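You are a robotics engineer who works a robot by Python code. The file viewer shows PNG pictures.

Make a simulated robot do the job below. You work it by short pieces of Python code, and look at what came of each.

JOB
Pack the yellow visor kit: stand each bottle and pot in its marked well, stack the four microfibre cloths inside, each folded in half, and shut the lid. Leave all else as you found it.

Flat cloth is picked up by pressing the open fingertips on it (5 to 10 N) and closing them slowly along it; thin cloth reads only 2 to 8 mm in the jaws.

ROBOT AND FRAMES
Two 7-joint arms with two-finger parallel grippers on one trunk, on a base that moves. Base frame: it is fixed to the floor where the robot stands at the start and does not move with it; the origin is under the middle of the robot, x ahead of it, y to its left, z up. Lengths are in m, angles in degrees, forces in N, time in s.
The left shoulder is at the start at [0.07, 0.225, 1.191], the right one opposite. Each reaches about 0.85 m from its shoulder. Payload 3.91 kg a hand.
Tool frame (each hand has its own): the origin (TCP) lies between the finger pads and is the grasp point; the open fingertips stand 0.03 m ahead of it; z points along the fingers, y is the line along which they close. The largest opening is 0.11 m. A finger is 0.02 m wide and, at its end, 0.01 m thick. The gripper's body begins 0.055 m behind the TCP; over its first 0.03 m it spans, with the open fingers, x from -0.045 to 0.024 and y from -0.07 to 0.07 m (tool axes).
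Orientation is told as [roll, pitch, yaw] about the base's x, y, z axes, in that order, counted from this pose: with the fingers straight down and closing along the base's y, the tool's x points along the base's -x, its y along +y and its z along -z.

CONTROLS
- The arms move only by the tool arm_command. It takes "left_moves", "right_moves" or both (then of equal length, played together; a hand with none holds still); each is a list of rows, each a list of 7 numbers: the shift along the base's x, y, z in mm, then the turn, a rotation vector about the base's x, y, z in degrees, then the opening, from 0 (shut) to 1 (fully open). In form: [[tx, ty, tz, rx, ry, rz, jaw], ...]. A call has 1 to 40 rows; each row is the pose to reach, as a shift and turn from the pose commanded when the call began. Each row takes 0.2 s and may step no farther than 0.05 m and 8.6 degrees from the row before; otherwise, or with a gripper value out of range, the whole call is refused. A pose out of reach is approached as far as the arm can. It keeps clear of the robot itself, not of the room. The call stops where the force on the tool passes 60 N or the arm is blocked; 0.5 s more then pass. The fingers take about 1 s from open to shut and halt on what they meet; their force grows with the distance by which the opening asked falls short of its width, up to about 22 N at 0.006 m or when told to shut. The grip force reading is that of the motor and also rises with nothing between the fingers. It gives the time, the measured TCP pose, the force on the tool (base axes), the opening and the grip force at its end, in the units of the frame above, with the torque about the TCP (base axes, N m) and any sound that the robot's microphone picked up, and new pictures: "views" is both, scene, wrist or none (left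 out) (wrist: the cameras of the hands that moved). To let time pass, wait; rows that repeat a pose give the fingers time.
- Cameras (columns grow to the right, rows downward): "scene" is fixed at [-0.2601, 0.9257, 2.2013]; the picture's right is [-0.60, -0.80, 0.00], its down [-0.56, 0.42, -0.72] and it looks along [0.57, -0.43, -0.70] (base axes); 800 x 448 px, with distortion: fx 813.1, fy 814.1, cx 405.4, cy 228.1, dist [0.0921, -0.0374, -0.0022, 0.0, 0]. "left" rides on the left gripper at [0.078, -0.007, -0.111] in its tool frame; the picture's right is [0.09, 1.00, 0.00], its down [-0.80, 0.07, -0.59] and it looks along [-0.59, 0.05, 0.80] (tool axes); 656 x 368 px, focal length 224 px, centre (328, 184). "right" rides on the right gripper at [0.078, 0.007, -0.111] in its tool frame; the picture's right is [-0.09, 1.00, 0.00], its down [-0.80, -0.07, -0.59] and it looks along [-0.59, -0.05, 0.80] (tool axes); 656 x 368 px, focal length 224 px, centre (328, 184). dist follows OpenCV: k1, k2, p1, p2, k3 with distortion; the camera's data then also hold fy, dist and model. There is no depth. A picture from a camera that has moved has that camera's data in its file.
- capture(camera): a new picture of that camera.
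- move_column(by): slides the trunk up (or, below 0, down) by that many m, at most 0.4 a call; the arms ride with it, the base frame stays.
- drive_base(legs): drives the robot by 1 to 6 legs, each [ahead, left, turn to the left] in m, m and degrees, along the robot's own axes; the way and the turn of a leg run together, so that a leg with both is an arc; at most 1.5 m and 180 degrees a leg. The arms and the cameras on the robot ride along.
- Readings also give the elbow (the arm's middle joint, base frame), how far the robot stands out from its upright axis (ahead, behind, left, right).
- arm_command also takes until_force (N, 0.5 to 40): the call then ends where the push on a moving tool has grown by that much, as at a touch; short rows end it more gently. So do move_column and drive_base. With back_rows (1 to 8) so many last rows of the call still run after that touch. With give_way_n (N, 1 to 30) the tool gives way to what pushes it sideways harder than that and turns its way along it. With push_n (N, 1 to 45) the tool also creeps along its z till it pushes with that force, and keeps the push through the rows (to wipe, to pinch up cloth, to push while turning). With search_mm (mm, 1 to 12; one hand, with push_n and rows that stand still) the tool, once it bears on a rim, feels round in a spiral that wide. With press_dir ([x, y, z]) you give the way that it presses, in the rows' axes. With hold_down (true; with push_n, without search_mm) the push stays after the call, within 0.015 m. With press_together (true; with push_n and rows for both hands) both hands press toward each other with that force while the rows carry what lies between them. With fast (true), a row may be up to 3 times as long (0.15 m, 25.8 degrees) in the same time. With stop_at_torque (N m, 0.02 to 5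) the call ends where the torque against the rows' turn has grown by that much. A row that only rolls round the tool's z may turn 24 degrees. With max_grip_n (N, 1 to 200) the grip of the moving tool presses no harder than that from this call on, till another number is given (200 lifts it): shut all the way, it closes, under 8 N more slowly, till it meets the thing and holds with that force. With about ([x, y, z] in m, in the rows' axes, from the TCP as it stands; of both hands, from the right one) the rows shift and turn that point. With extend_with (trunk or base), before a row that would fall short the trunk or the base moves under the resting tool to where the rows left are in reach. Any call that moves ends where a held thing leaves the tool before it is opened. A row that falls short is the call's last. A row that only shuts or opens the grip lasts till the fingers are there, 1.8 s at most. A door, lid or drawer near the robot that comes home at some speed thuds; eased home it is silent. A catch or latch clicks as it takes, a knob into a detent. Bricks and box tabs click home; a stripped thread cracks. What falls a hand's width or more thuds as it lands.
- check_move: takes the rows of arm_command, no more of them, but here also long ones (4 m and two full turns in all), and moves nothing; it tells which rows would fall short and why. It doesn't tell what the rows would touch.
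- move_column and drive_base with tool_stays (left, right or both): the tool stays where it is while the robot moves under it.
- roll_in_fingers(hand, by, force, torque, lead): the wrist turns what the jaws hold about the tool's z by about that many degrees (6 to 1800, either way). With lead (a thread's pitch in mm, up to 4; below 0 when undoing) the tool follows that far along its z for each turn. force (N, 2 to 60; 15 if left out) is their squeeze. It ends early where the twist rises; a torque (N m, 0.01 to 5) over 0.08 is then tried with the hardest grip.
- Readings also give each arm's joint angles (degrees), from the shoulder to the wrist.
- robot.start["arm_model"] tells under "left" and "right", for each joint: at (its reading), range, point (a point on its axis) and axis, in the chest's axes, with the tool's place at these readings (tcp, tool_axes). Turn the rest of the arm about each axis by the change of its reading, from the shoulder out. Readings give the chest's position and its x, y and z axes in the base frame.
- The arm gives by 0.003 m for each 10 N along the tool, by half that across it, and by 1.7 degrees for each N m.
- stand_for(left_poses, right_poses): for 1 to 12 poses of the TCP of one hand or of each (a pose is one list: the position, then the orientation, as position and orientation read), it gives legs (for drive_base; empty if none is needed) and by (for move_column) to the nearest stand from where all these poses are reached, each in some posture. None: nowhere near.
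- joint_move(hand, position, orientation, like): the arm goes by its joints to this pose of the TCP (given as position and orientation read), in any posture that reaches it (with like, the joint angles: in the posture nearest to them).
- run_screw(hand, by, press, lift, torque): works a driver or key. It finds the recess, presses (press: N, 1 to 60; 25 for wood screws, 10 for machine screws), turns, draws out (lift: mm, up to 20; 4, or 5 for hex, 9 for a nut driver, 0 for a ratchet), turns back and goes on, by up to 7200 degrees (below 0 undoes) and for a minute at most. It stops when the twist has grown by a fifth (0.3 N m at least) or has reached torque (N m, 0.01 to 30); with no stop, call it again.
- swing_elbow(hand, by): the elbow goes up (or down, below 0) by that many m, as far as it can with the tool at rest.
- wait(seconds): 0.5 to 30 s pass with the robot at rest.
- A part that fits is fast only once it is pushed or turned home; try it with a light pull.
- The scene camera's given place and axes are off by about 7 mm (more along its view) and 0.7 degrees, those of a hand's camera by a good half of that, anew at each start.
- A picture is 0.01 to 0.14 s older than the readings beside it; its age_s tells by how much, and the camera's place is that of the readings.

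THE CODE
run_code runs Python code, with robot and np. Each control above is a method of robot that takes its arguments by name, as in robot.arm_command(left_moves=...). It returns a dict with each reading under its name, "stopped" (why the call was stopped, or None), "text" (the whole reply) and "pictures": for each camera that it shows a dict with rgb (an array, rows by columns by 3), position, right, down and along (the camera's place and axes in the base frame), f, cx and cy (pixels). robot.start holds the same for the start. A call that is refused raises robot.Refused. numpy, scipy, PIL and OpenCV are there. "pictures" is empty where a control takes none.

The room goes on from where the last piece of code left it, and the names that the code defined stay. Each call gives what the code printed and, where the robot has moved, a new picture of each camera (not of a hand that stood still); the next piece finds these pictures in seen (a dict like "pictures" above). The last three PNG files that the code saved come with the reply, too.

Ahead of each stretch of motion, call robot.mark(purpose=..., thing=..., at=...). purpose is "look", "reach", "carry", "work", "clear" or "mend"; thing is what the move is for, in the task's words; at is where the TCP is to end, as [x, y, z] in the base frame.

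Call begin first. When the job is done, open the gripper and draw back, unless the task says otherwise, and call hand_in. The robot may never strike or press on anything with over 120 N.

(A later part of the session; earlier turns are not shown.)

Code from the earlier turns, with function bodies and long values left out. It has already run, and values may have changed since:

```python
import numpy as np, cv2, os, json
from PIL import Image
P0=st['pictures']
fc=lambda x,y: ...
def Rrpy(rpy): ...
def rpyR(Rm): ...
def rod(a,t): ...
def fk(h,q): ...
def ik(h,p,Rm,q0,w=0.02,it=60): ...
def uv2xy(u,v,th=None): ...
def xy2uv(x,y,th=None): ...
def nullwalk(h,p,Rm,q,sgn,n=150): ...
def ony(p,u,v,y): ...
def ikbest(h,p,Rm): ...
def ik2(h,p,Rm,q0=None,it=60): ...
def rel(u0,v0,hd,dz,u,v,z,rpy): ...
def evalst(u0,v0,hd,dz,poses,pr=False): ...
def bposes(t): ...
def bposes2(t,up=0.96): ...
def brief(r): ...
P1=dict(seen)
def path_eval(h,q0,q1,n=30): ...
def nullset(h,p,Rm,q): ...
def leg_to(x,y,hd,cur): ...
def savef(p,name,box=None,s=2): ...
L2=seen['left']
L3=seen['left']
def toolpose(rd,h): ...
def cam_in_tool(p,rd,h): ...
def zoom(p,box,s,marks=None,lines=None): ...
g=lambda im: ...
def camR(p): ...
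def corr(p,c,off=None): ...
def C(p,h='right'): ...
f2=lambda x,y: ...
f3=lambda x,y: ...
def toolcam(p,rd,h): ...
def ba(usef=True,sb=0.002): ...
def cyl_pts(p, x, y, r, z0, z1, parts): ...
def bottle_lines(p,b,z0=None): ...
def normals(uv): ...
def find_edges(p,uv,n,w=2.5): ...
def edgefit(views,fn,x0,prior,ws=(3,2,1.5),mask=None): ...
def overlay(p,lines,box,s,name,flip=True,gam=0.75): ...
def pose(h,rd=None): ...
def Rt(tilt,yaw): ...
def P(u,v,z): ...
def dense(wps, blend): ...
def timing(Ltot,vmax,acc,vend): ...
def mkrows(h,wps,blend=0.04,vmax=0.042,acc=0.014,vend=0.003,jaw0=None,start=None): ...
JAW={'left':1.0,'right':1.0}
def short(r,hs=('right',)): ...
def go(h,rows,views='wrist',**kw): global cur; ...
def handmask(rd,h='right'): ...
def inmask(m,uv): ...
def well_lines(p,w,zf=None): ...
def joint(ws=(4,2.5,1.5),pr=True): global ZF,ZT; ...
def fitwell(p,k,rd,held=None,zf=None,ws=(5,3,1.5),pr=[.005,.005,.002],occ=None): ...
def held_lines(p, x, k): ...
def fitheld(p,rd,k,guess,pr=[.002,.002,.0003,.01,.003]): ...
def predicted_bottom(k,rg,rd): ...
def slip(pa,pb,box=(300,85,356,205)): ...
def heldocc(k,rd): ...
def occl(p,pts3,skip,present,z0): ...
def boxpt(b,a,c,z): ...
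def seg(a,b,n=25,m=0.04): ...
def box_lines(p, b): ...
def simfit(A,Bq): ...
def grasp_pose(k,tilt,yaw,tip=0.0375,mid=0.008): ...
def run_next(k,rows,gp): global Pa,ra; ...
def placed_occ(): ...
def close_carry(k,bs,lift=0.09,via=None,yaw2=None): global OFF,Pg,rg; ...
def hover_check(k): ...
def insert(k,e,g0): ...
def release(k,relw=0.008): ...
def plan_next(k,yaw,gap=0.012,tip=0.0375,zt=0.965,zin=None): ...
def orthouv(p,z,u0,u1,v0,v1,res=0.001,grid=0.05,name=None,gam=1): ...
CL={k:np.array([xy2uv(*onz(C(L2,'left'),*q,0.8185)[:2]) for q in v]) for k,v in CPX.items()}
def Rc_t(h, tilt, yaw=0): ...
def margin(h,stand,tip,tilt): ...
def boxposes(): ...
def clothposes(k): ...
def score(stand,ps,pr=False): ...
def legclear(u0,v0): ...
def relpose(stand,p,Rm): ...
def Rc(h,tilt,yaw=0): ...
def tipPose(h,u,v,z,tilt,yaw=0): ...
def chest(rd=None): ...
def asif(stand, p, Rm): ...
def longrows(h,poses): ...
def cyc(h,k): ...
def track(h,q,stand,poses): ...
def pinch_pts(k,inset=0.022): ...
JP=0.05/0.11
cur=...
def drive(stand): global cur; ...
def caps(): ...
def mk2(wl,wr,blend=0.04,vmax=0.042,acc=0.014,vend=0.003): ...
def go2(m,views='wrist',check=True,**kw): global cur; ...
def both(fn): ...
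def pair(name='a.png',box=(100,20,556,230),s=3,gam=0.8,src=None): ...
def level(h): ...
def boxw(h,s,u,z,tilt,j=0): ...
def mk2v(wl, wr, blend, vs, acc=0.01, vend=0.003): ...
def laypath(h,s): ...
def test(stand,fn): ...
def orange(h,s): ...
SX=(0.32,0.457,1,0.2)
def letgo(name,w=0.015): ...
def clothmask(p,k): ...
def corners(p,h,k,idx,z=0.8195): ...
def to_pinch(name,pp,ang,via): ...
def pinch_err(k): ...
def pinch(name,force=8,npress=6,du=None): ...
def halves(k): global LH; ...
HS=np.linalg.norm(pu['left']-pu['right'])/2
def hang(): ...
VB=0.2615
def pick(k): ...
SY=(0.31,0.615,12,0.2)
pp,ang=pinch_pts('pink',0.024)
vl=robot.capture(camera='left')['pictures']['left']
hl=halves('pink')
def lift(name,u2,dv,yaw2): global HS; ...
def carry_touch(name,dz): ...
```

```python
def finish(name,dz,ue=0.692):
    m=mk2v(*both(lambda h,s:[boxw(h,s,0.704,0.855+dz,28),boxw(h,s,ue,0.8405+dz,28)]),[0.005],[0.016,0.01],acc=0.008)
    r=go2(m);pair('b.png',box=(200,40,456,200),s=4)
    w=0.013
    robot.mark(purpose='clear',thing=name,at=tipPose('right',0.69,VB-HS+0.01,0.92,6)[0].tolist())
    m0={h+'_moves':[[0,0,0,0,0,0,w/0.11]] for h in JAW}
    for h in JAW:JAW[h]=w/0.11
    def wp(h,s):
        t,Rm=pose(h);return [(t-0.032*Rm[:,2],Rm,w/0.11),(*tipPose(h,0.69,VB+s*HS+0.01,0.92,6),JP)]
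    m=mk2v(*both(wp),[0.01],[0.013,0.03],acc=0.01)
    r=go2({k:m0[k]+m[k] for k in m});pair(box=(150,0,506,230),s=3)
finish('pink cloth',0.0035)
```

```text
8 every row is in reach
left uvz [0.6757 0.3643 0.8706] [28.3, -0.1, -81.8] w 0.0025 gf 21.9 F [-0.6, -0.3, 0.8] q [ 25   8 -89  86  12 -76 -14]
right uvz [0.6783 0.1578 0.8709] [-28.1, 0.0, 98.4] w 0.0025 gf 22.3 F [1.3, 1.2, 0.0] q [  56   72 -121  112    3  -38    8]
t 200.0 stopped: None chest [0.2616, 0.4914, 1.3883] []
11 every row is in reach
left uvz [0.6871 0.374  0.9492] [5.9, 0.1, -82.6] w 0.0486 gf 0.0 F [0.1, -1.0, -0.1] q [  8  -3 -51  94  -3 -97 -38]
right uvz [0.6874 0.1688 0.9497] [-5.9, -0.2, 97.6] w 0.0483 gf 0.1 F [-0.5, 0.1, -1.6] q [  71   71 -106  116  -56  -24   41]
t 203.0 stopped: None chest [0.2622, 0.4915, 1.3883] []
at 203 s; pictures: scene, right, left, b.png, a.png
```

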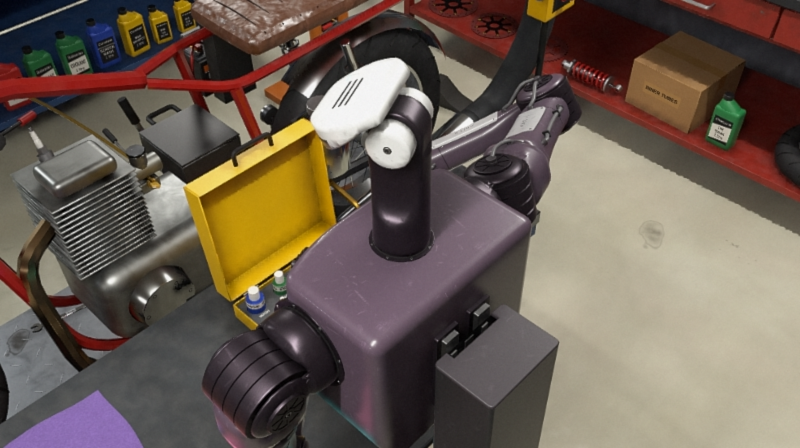

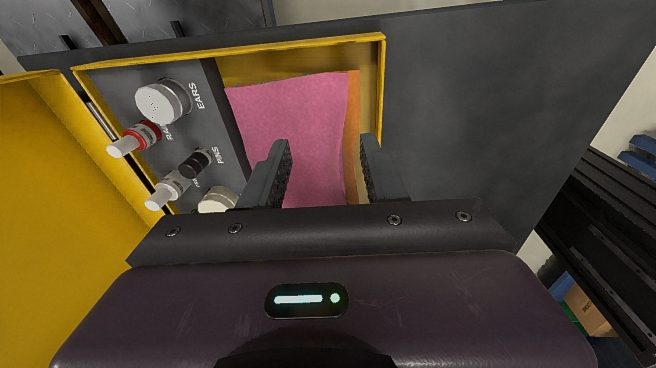

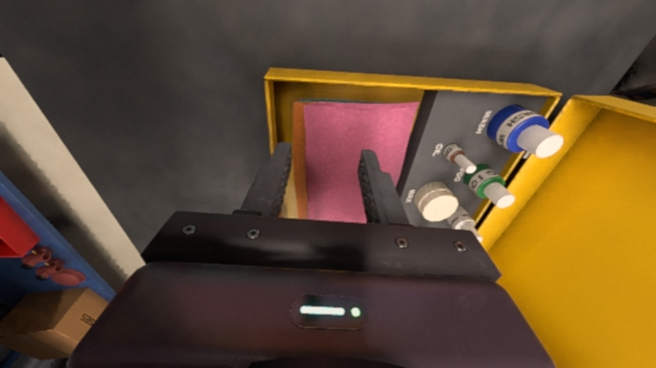

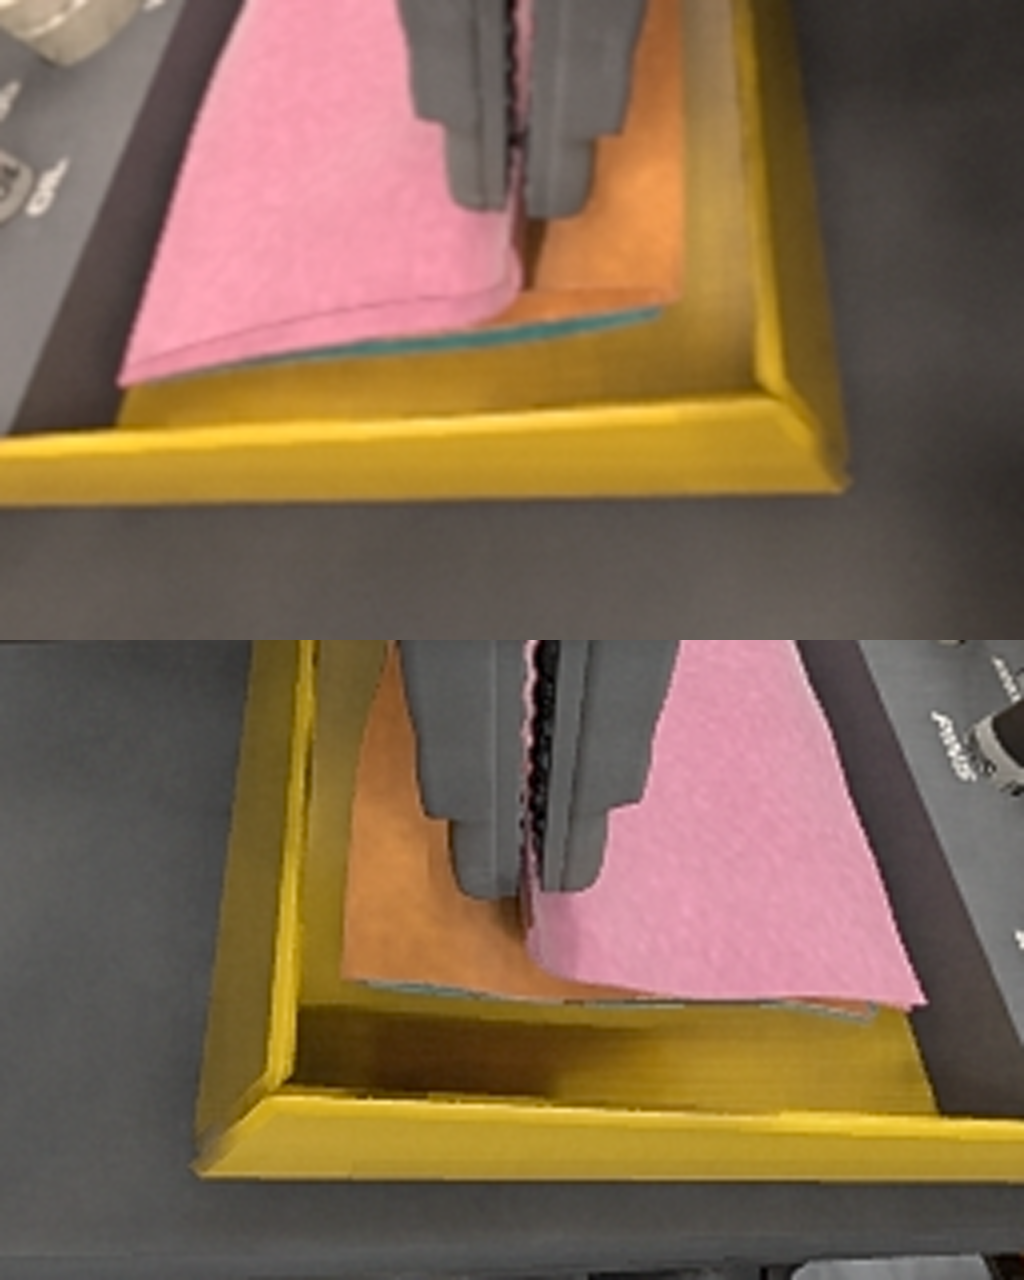

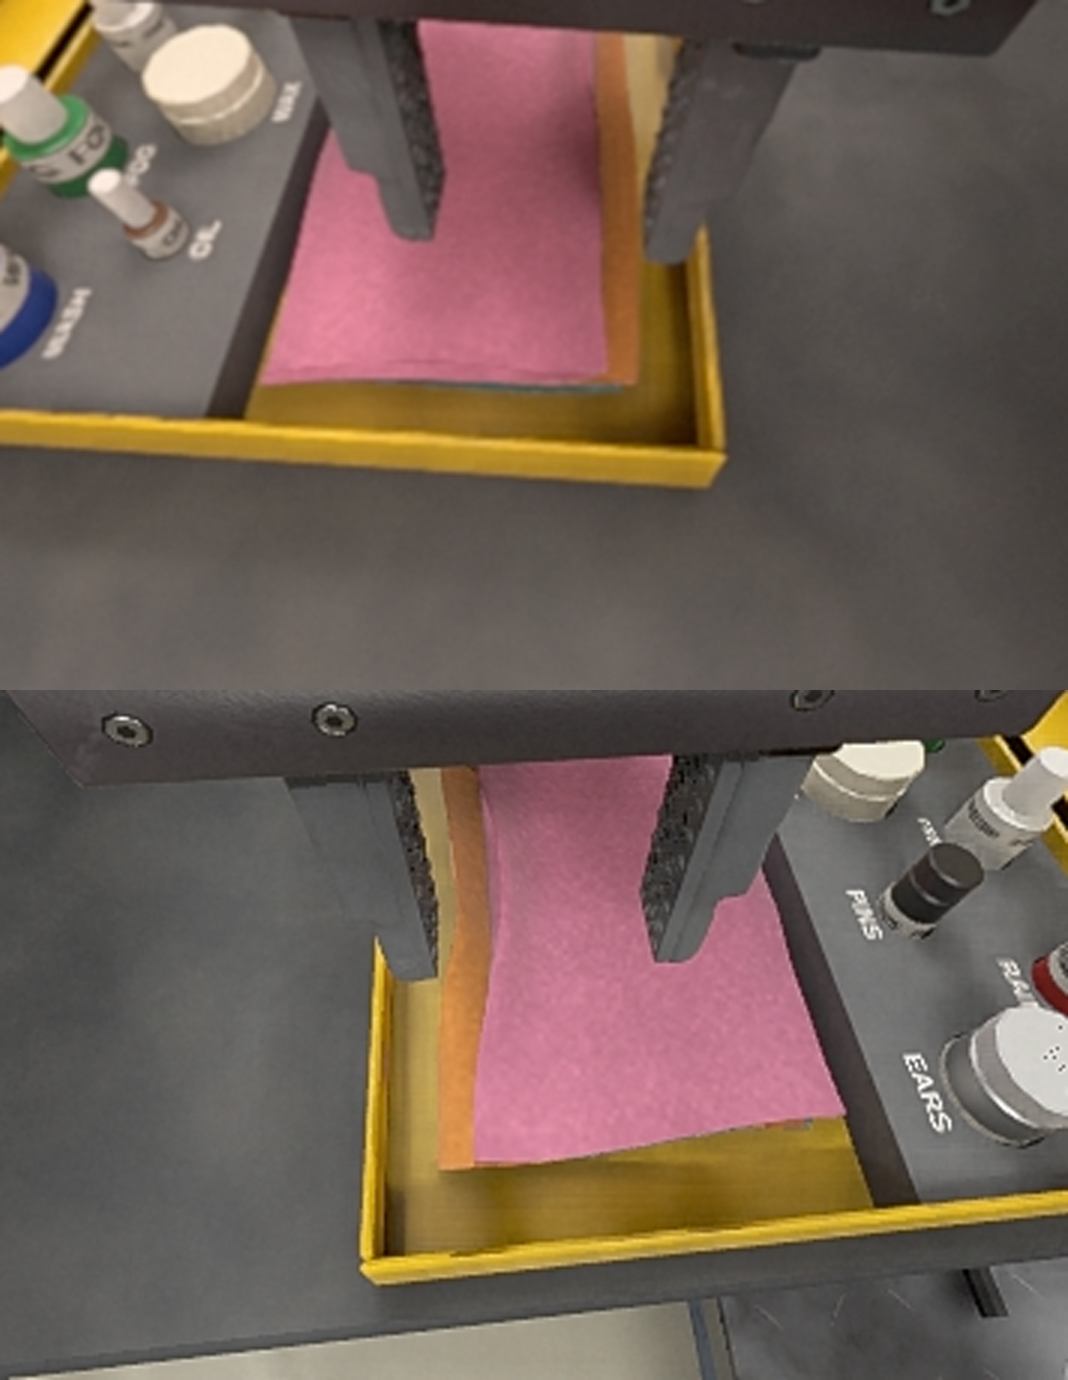

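```python
SY=(0.318,0.612,15,0.2)
pp,ang=pinch_pts('purple',0.024);pp['right'][1]-=0.002;pp['right'][0]+=0.001;print(pp,ang)
c=test(SY,pick('purple'));print(c);assert c.startswith('every')
robot.mark(purpose='reach',thing='purple cloth',at=tipPose('right',*pp['right'],0.821,0,ang)[0].tolist())
drive(SY)
r=to_pinch('purple cloth',pp,ang,lambda h,s:[(*tipPose(h,pp[h][0]-0.02,pp[h][1]-0.03,0.905,0,ang),JP)])
e=pinch_err('purple');pair()
```

```text
{'left': array([0.8507, 0.9514]), 'right': array([0.8437, 0.7461])} -2.2502801004474056
every row is in reach
leg [ 0.02   0.156 13.5  ]
left uvz [0.6937 0.6219 0.9496] [5.9, 0.1, -69.2] w 0.0486 gf 0.1 F [-0.4, -0.3, 0.7] q [  8  -3 -51  94  -3 -97 -38]
right uvz [0.742  0.4223 0.95  ] [-5.9, -0.2, 111.0] w 0.0483 gf 0.0 F [0.7, -0.4, -0.7] q [  71   71 -106  116  -56  -24   41]
t 205.0 stopped: None chest [0.2389, 0.6521, 1.3883] []
base uv [0.323  0.6148] 14.740865757528292
14 every row is in reach
left uvz [0.8502 0.9514 0.8541] [0.0, 0.1, -84.6] w 0.0486 gf 0.0 F [-0.5, -2.9, -0.3] q [ 34   2  -6  42 -19 -75 -84]
right uvz [0.8452 0.7487 0.8536] [0.0, 0.0, 95.2] w 0.0483 gf 0.1 F [-0.8, -0.2, -1.1] q [  63  -12 -104   21  -62   -3   53]
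t 209.1 stopped: None chest [0.2405, 0.655, 1.3885] []
left [[0.975, 0.9668], [0.7268, 0.9796]] tcp [0.8502 0.9514] du 0.0007
right [[0.9673, 0.7198], [0.7186, 0.7314]] tcp [0.8452 0.7487] du -0.0023
at 209 s; pictures: scene, right, left, a.png
```

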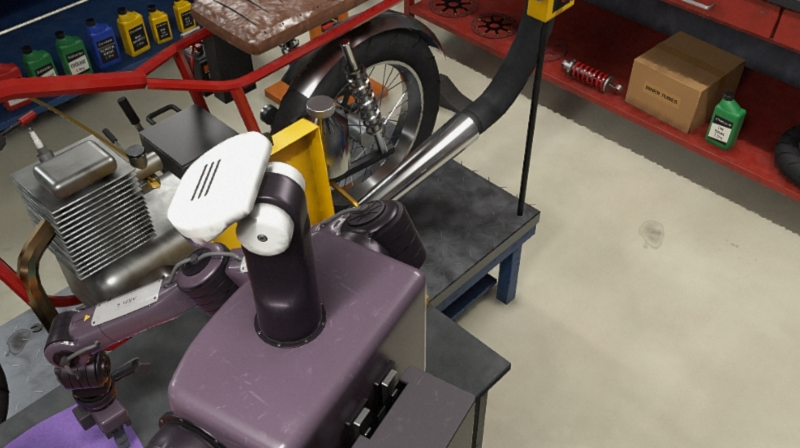

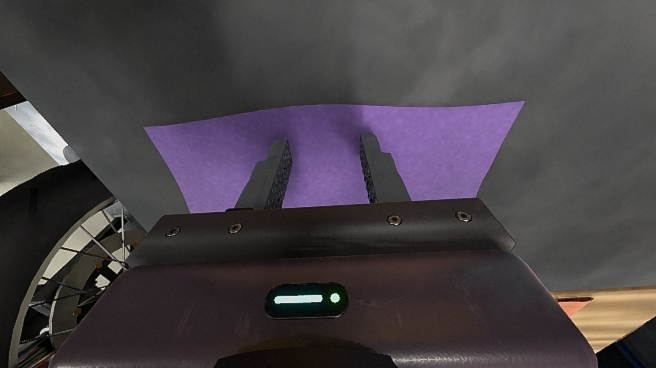

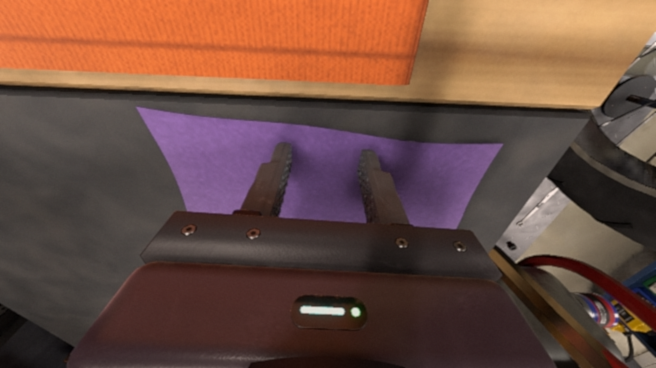

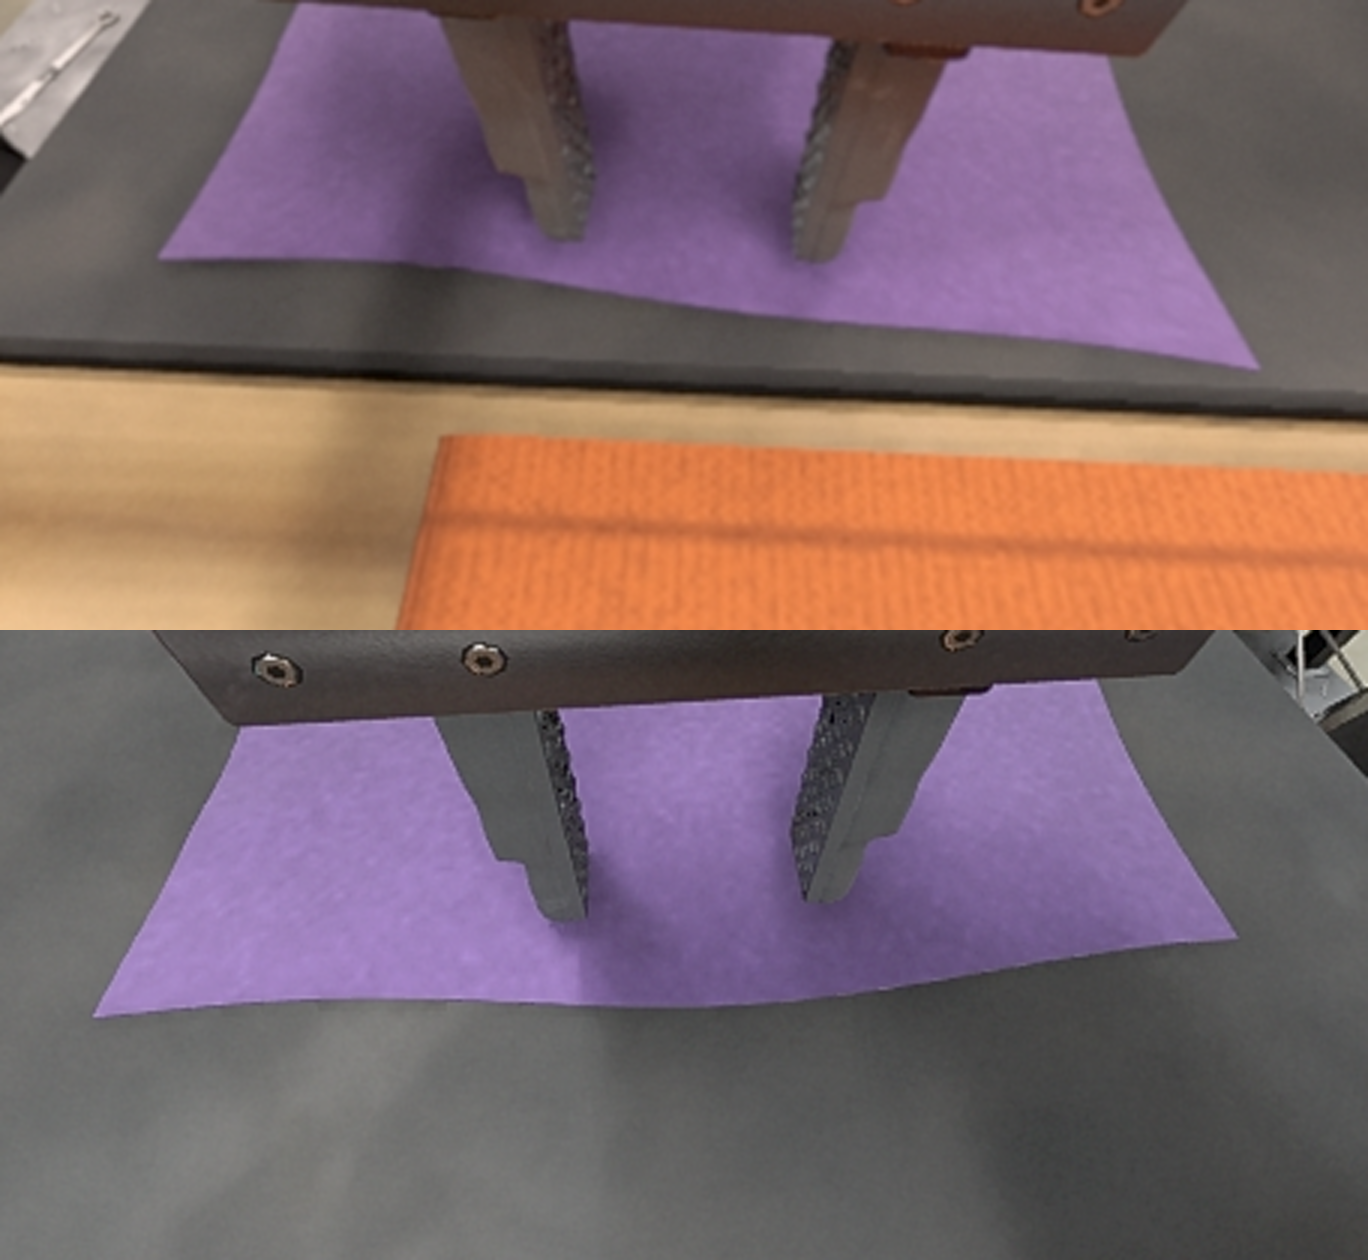

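```python
r=pinch('purple cloth',du={'left':-0.0005,'right':-0.001});pair('b.png');hl=halves('purple')
assert all(0.0015<cur[h+'_width']<0.012 for h in JAW) and hl.max()<0.117
r=lift('purple cloth',0.745,-0.03,4);pair(box=(230,40,426,170),s=5)
```

```text
left uvz [0.8501 0.9507 0.8511] [0.2, 0.1, -84.4] w 0.0046 gf 2.6 F [-1.2, 0.1, 8.1] q [ 35   2  -7  40 -19 -74 -84]
right uvz [0.8429 0.7495 0.8509] [0.2, 0.3, 95.6] w 0.0034 gf 6.7 F [-2.9, -1.4, 8.1] q [  61  -18 -108   10  -62    2   50]
t 215.4 stopped: None chest [0.2371, 0.6536, 1.3886] []
half lengths (L far, L near, R far, R near) [0.1053 0.108  0.1043 0.1082]
0.10067324619778581 0.8501102487437837
14 every row is in reach
left uvz [0.7318 0.92   1.0064] [12.8, -0.2, -78.9] w 0.0025 gf 22.5 F [-0.6, -2.6, -0.6] q [  1  -8   7 109 -30 -98 -79]
right uvz [0.7443 0.716  1.009 ] [-12.8, -0.3, 101.3] w 0.0027 gf 4.4 F [0.6, 2.3, -1.1] q [  86   12 -108   98  -72  -19   96]
t 219.3 stopped: None chest [0.2392, 0.6538, 1.3886] []
at 220 s; pictures: scene, right, left, b.png, a.png
```

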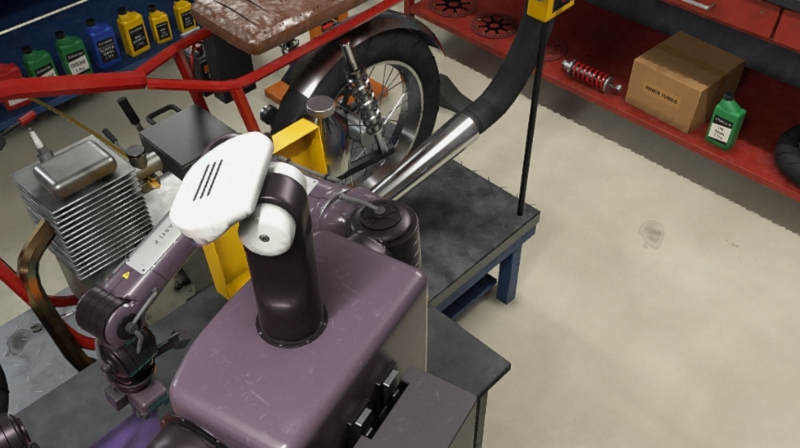

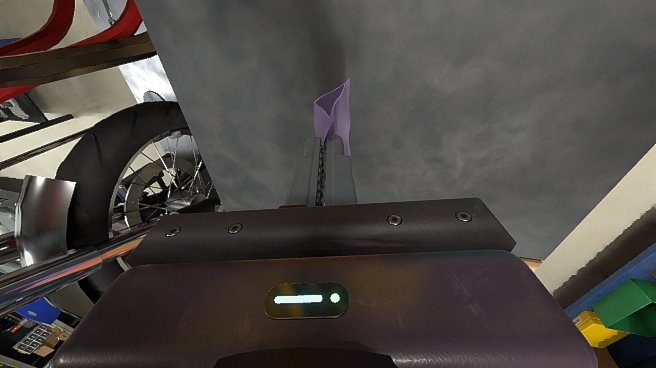

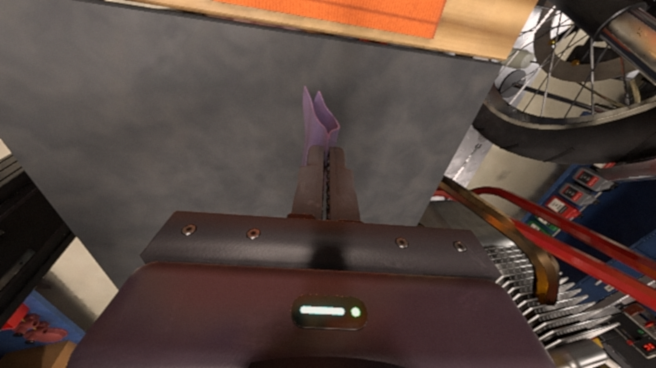

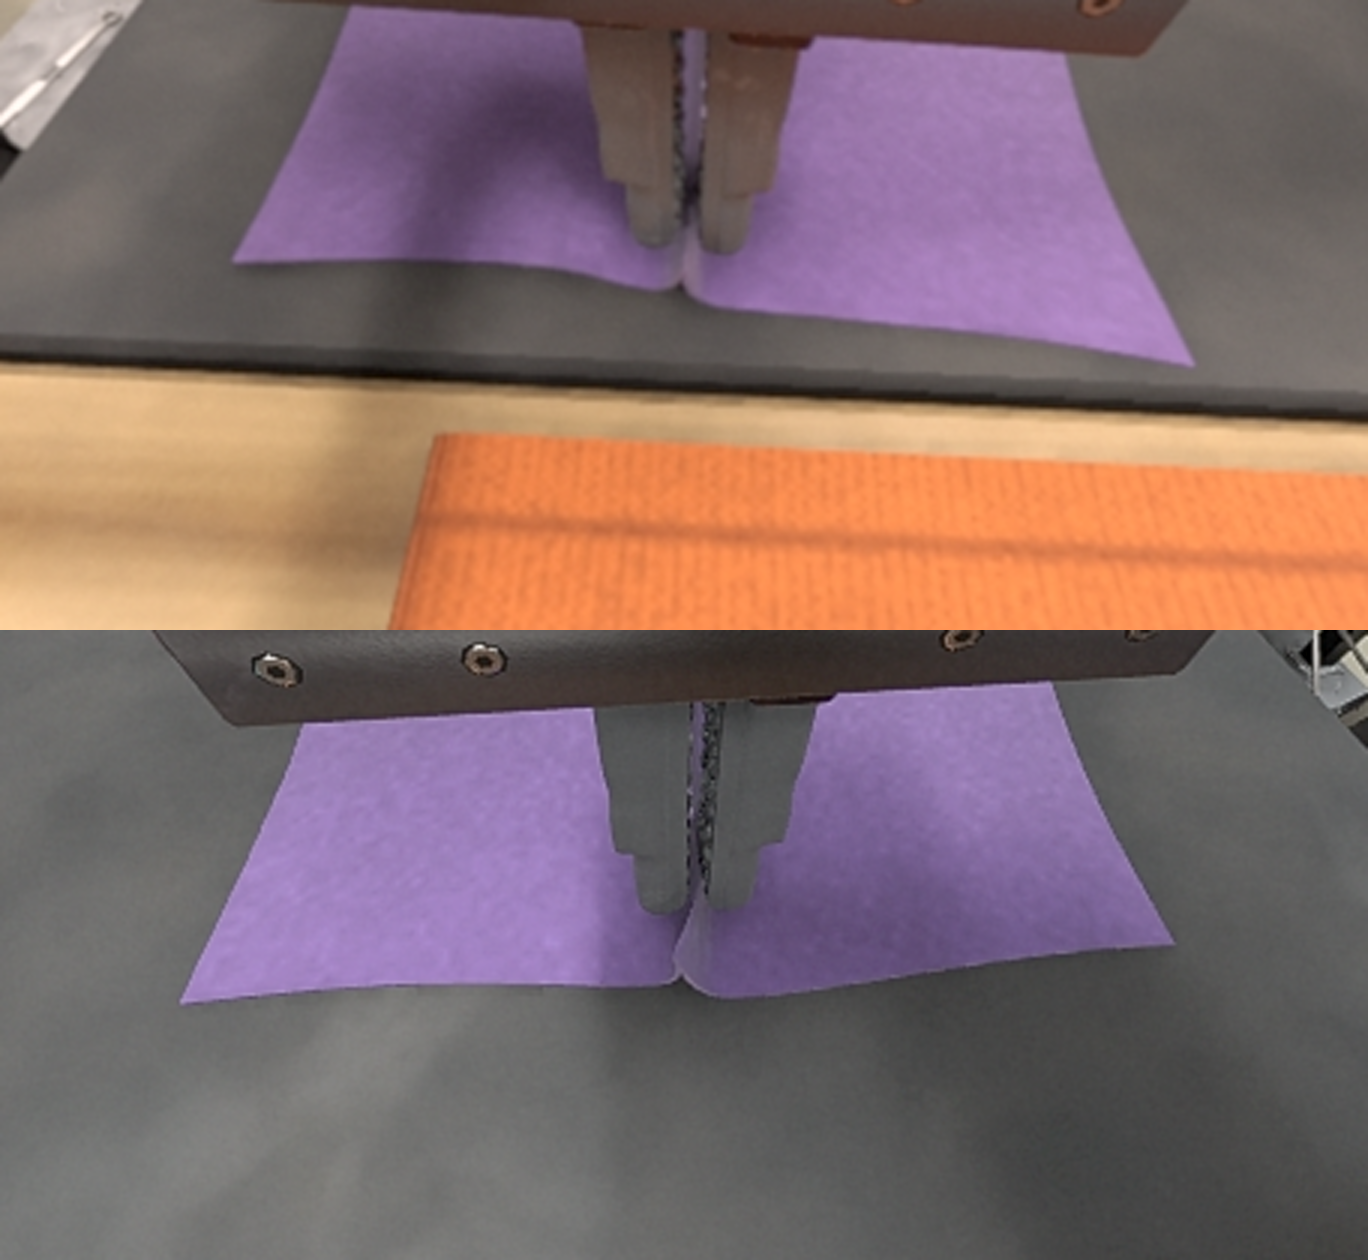

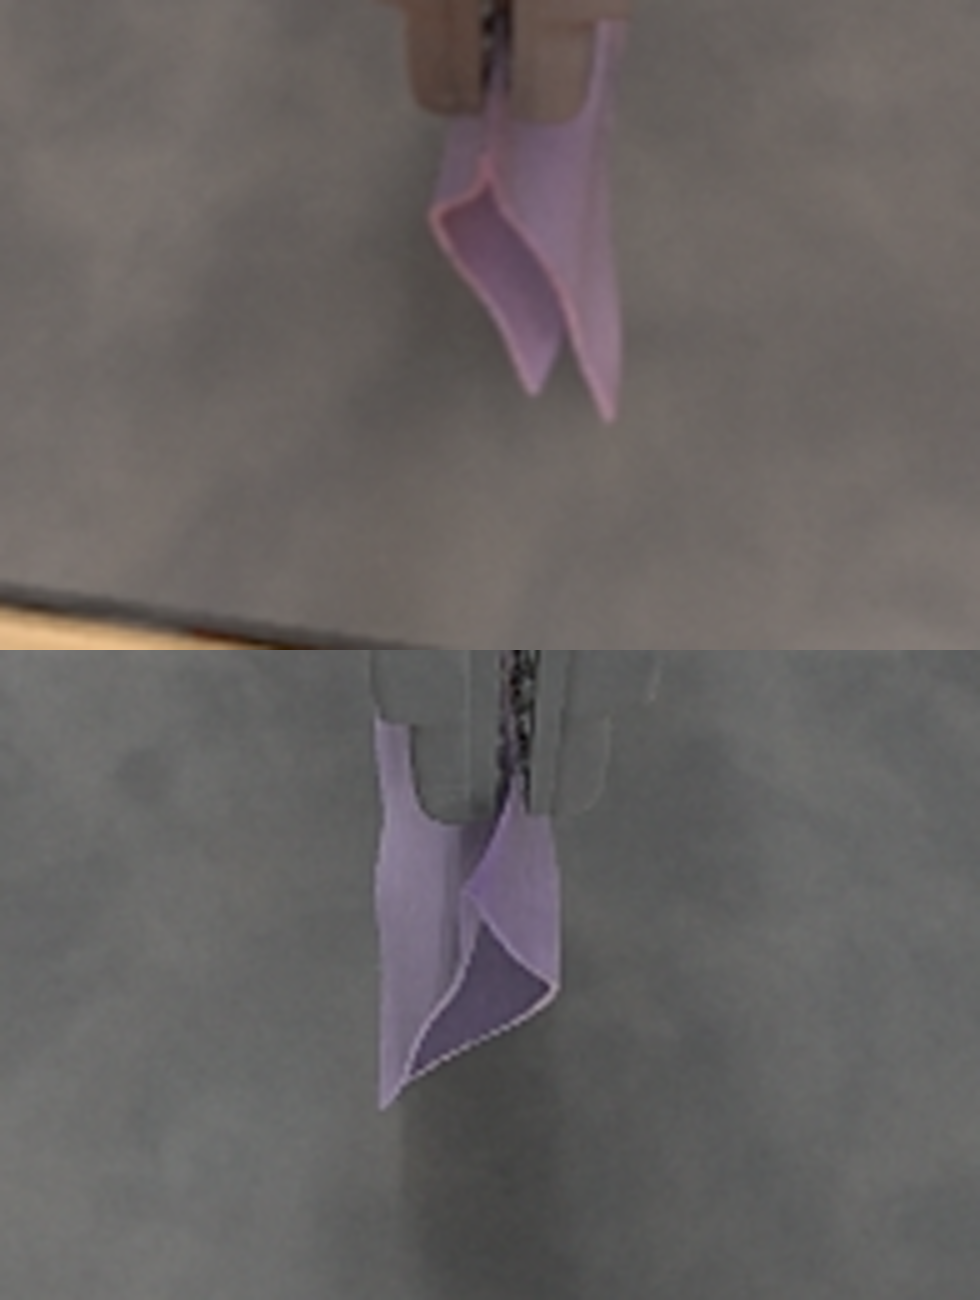

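```python
HS=0.1014;VB=0.266;dz=0.007
robot.mark(purpose='carry',thing='purple cloth',at=boxw('right',-1,0.687,0.8405+dz,28)[0].tolist())
drive(SX)
m=mk2v(*both(lambda h,s:[boxw(h,s,0.757,0.98,18),boxw(h,s,0.784,0.953,20),boxw(h,s,0.808,0.938+dz,22),boxw(h,s,0.768,0.927+dz,22),boxw(h,s,0.744,0.903+dz,24)]),[0.05,0.008,0.002,0.012],[0.038,0.014,0.010,0.010,0.013],acc=0.007)
r=go2(m);pair(box=(230,40,426,170),s=5)
```

```text
leg [ -0.019  -0.156 -13.6  ]
left uvz [0.7946 0.6561 1.0071] [12.8, -0.2, -92.4] w 0.0025 gf 22.3 F [-0.5, -2.9, 1.1] q [  1  -8   7 110 -30 -98 -79]
right uvz [0.7593 0.4544 1.0083] [-13.1, -0.5, 87.7] w 0.0027 gf 5.1 F [0.0, 2.9, -2.0] q [  86   13 -109   98  -72  -20   96]
t 222.3 stopped: None chest [0.2632, 0.4961, 1.3886] []
base uv [0.3265 0.4569] 1.0729820526933587
25 every row is in reach
left uvz [0.7303 0.3669 0.9374] [24.0, 0.0, -81.8] w 0.0025 gf 21.9 F [-0.3, -1.2, 0.6] q [ 22   6 -68  90  -8 -84 -15]
right uvz [0.7333 0.1653 0.938 ] [-24.2, -0.2, 98.2] w 0.0027 gf 4.9 F [1.2, 0.2, -1.1] q [  78   73 -122  116  -26  -34   26]
t 229.0 stopped: None chest [0.2628, 0.494, 1.3878] []
at 229 s; pictures: scene, right, left, a.png
```

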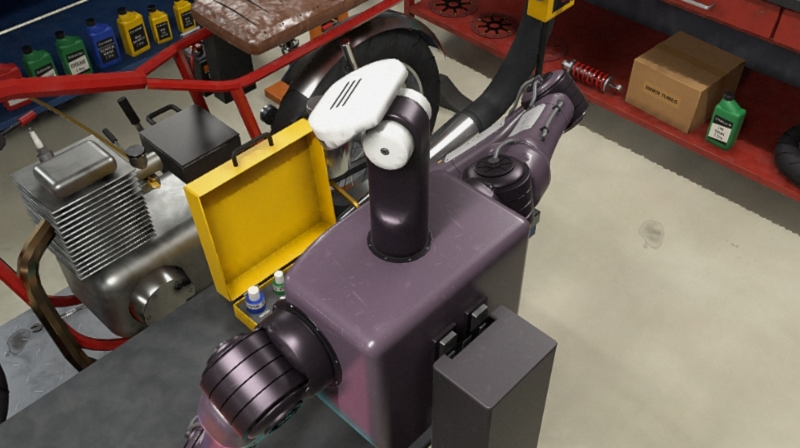

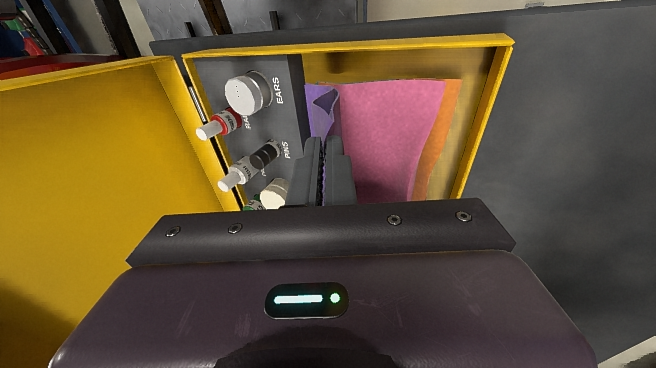

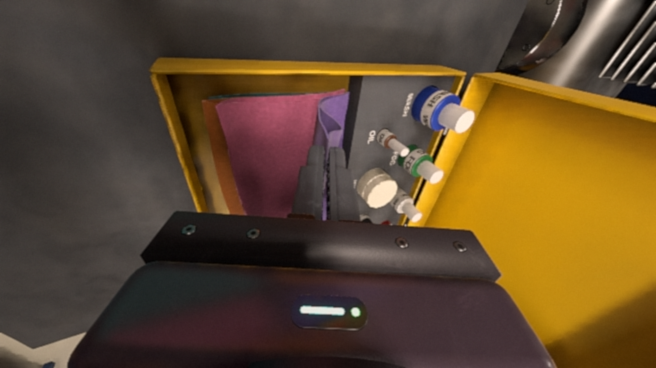

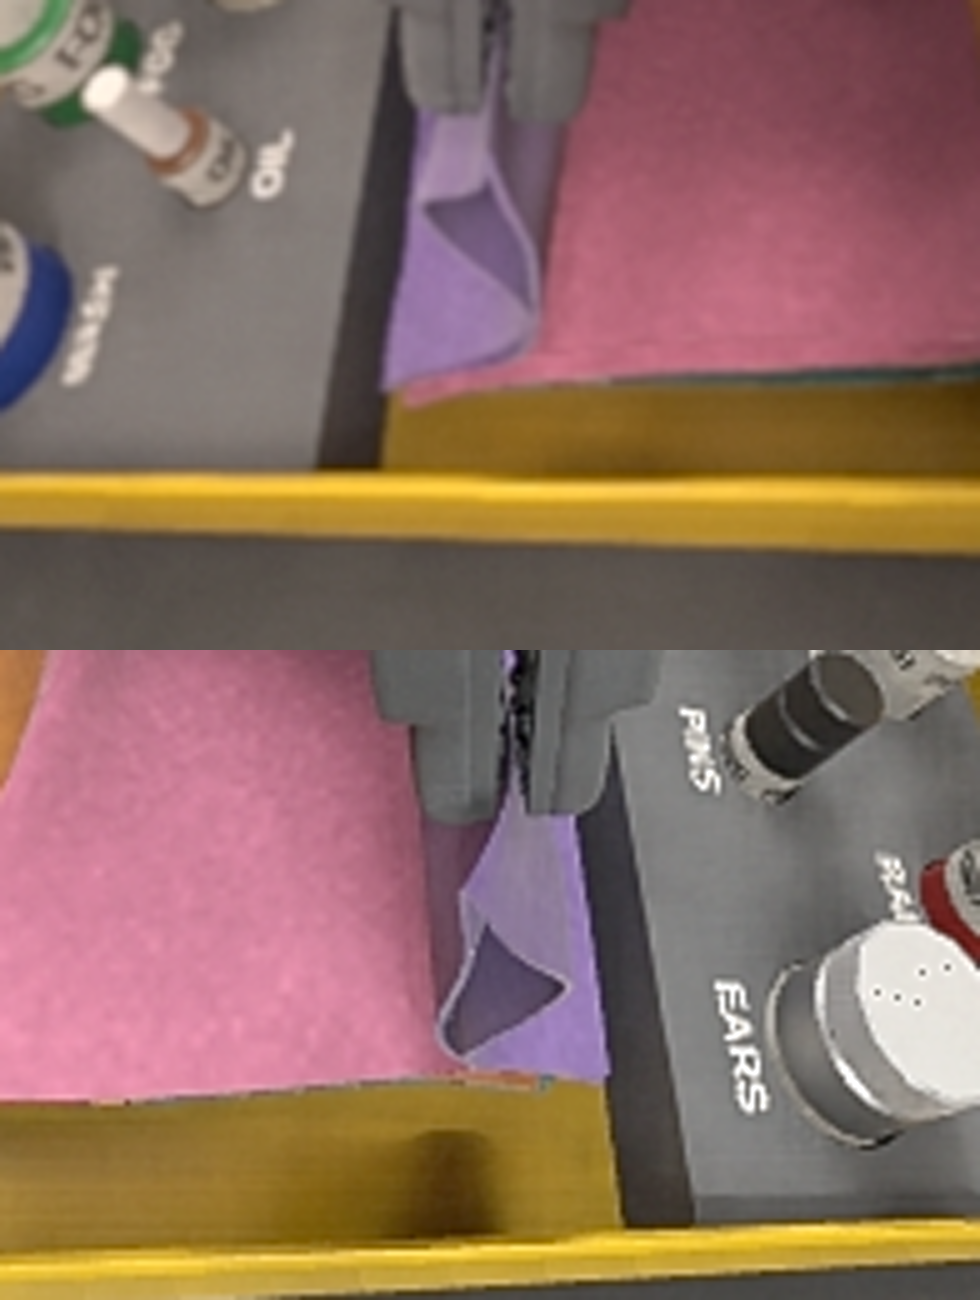

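```python
finish('purple cloth',0.006,ue=0.685)
```

```text
8 every row is in reach
left uvz [0.6705 0.3676 0.8729] [27.9, -0.2, -81.8] w 0.0025 gf 21.7 F [0.4, -0.7, 0.9] q [ 27   9 -90  88   3 -78  -3]
right uvz [0.6722 0.1644 0.8726] [-27.9, 0.4, 98.2] w 0.0027 gf 5.2 F [1.8, 0.0, -0.9] q [  58   71 -124  113    3  -40    8]
t 231.2 stopped: None chest [0.2622, 0.4942, 1.3888] []
11 every row is in reach
left uvz [0.6867 0.3769 0.9496] [6.2, 0.5, -82.3] w 0.0507 gf 0.0 F [-0.1, -1.7, 0.9] q [  7  -3 -49  94 -13 -97 -30]
right uvz [0.687  0.1743 0.9502] [-5.9, -0.2, 97.9] w 0.0485 gf 0.0 F [0.1, 0.3, -0.6] q [  73   70 -108  116  -56  -24   42]
t 234.6 stopped: None chest [0.2627, 0.4939, 1.3888] []
at 235 s; pictures: scene, right, left, b.png, a.png
```

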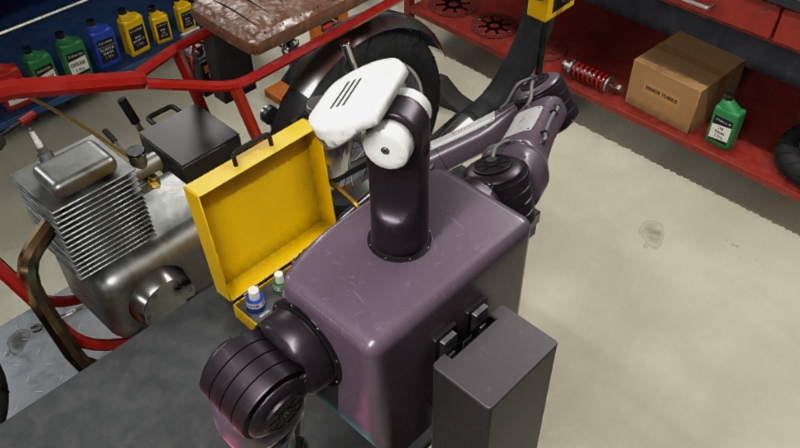

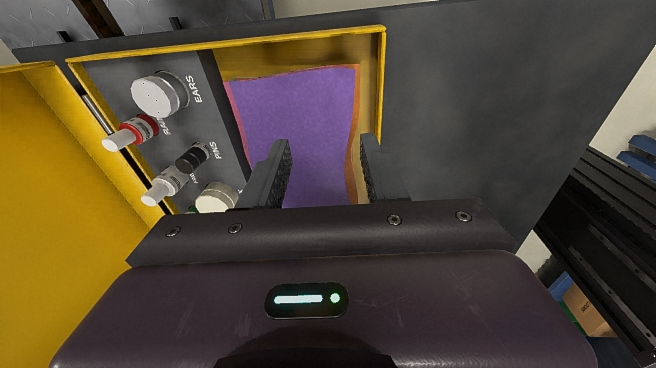

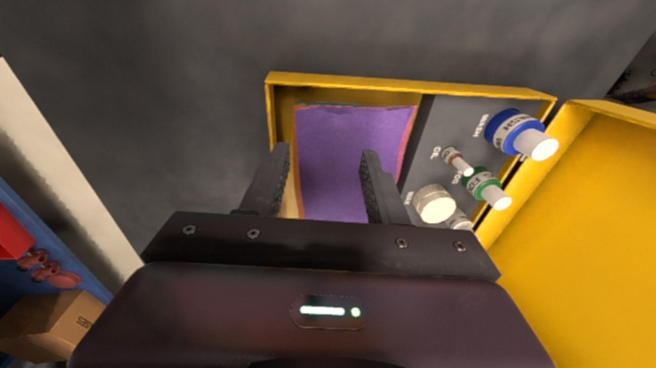

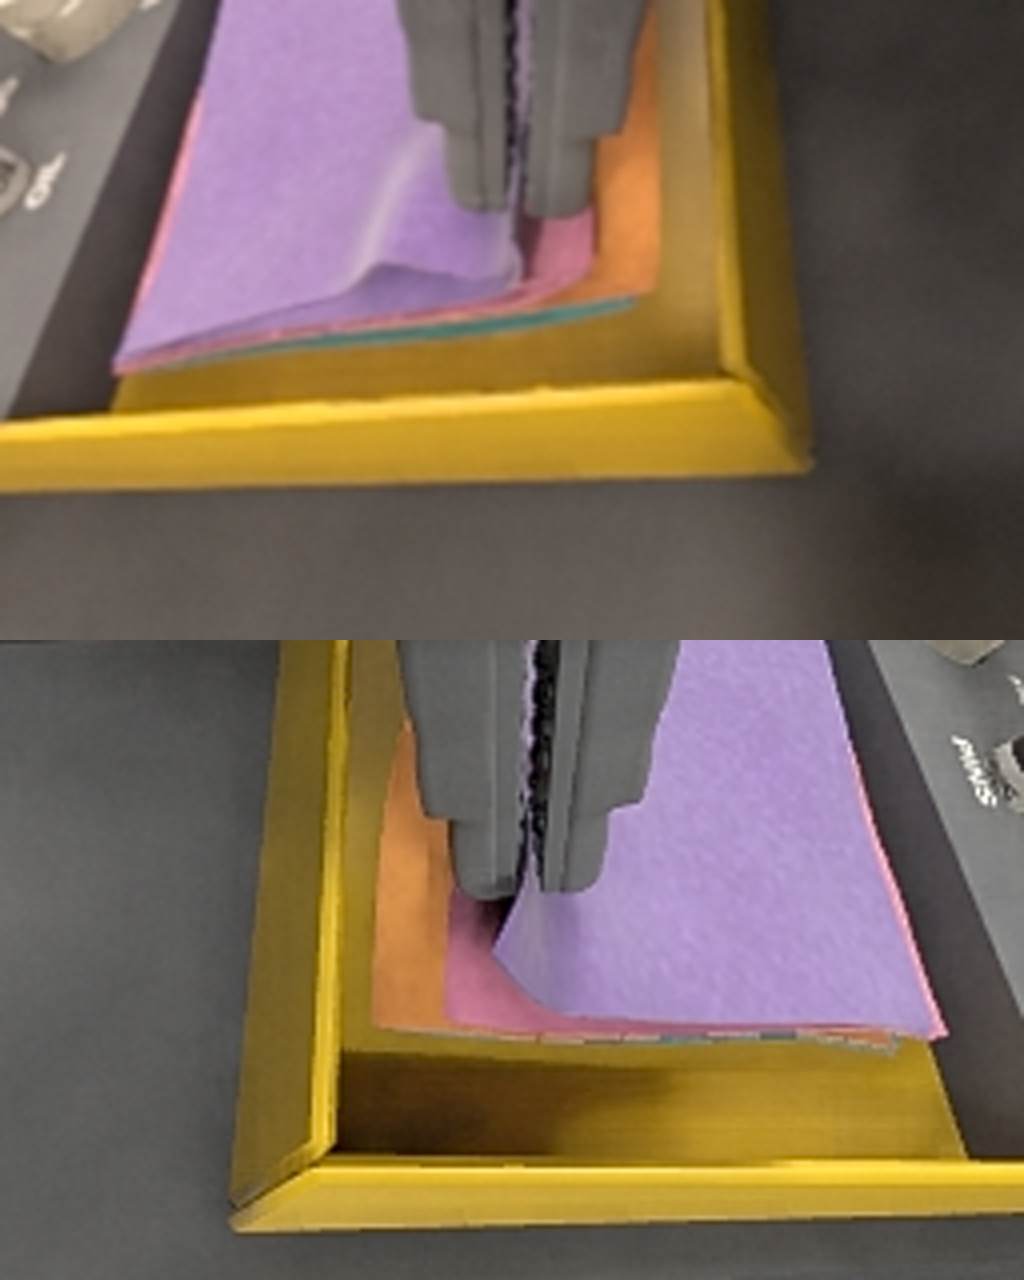

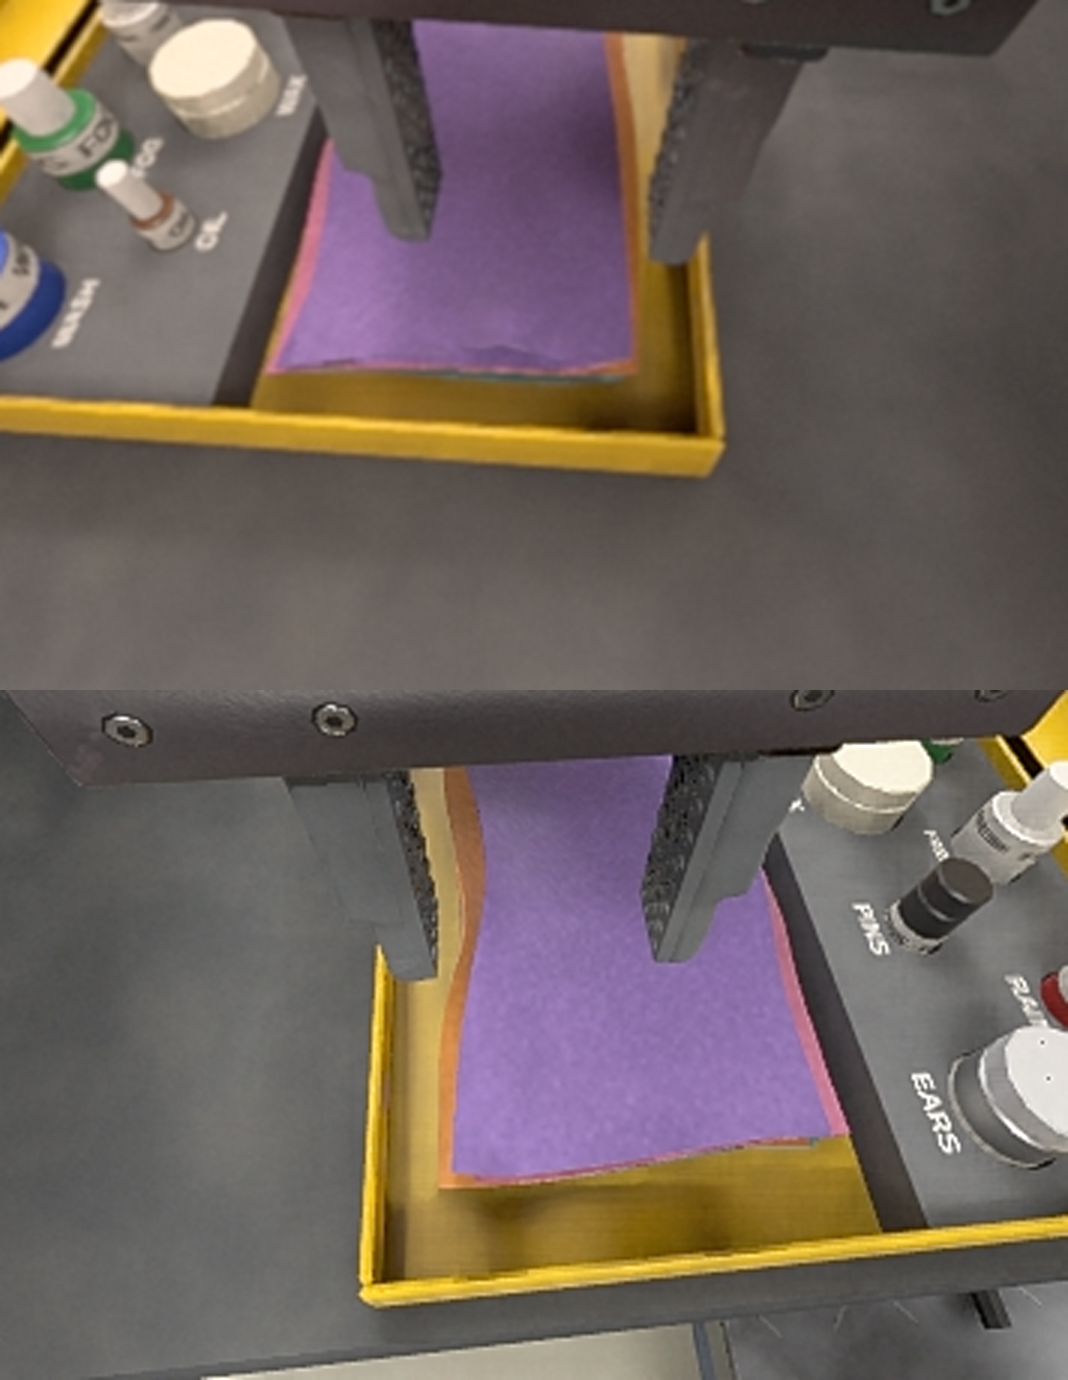

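```python
Sc=C(P1['scene'],'scene');L3c=C(L3,'left');L2c=C(L2,'left');R1c=C(P1['right']);R0c=C(P0['right'])
Image.fromarray(zoom(Sc,(175,105,345,225),8)).save('a.png')
Image.fromarray(np.vstack([zoom(L3c,(10,215,170,275),9),zoom(L2c,(70,235,190,280),12)])).save('b.png')
Image.fromarray(np.hstack([zoom(R1c,(490,190,580,260),8),zoom(R0c,(540,270,630,340),8)])).save('c.png')
```

```text
at 235 s; pictures: a.png, b.png, c.png
```

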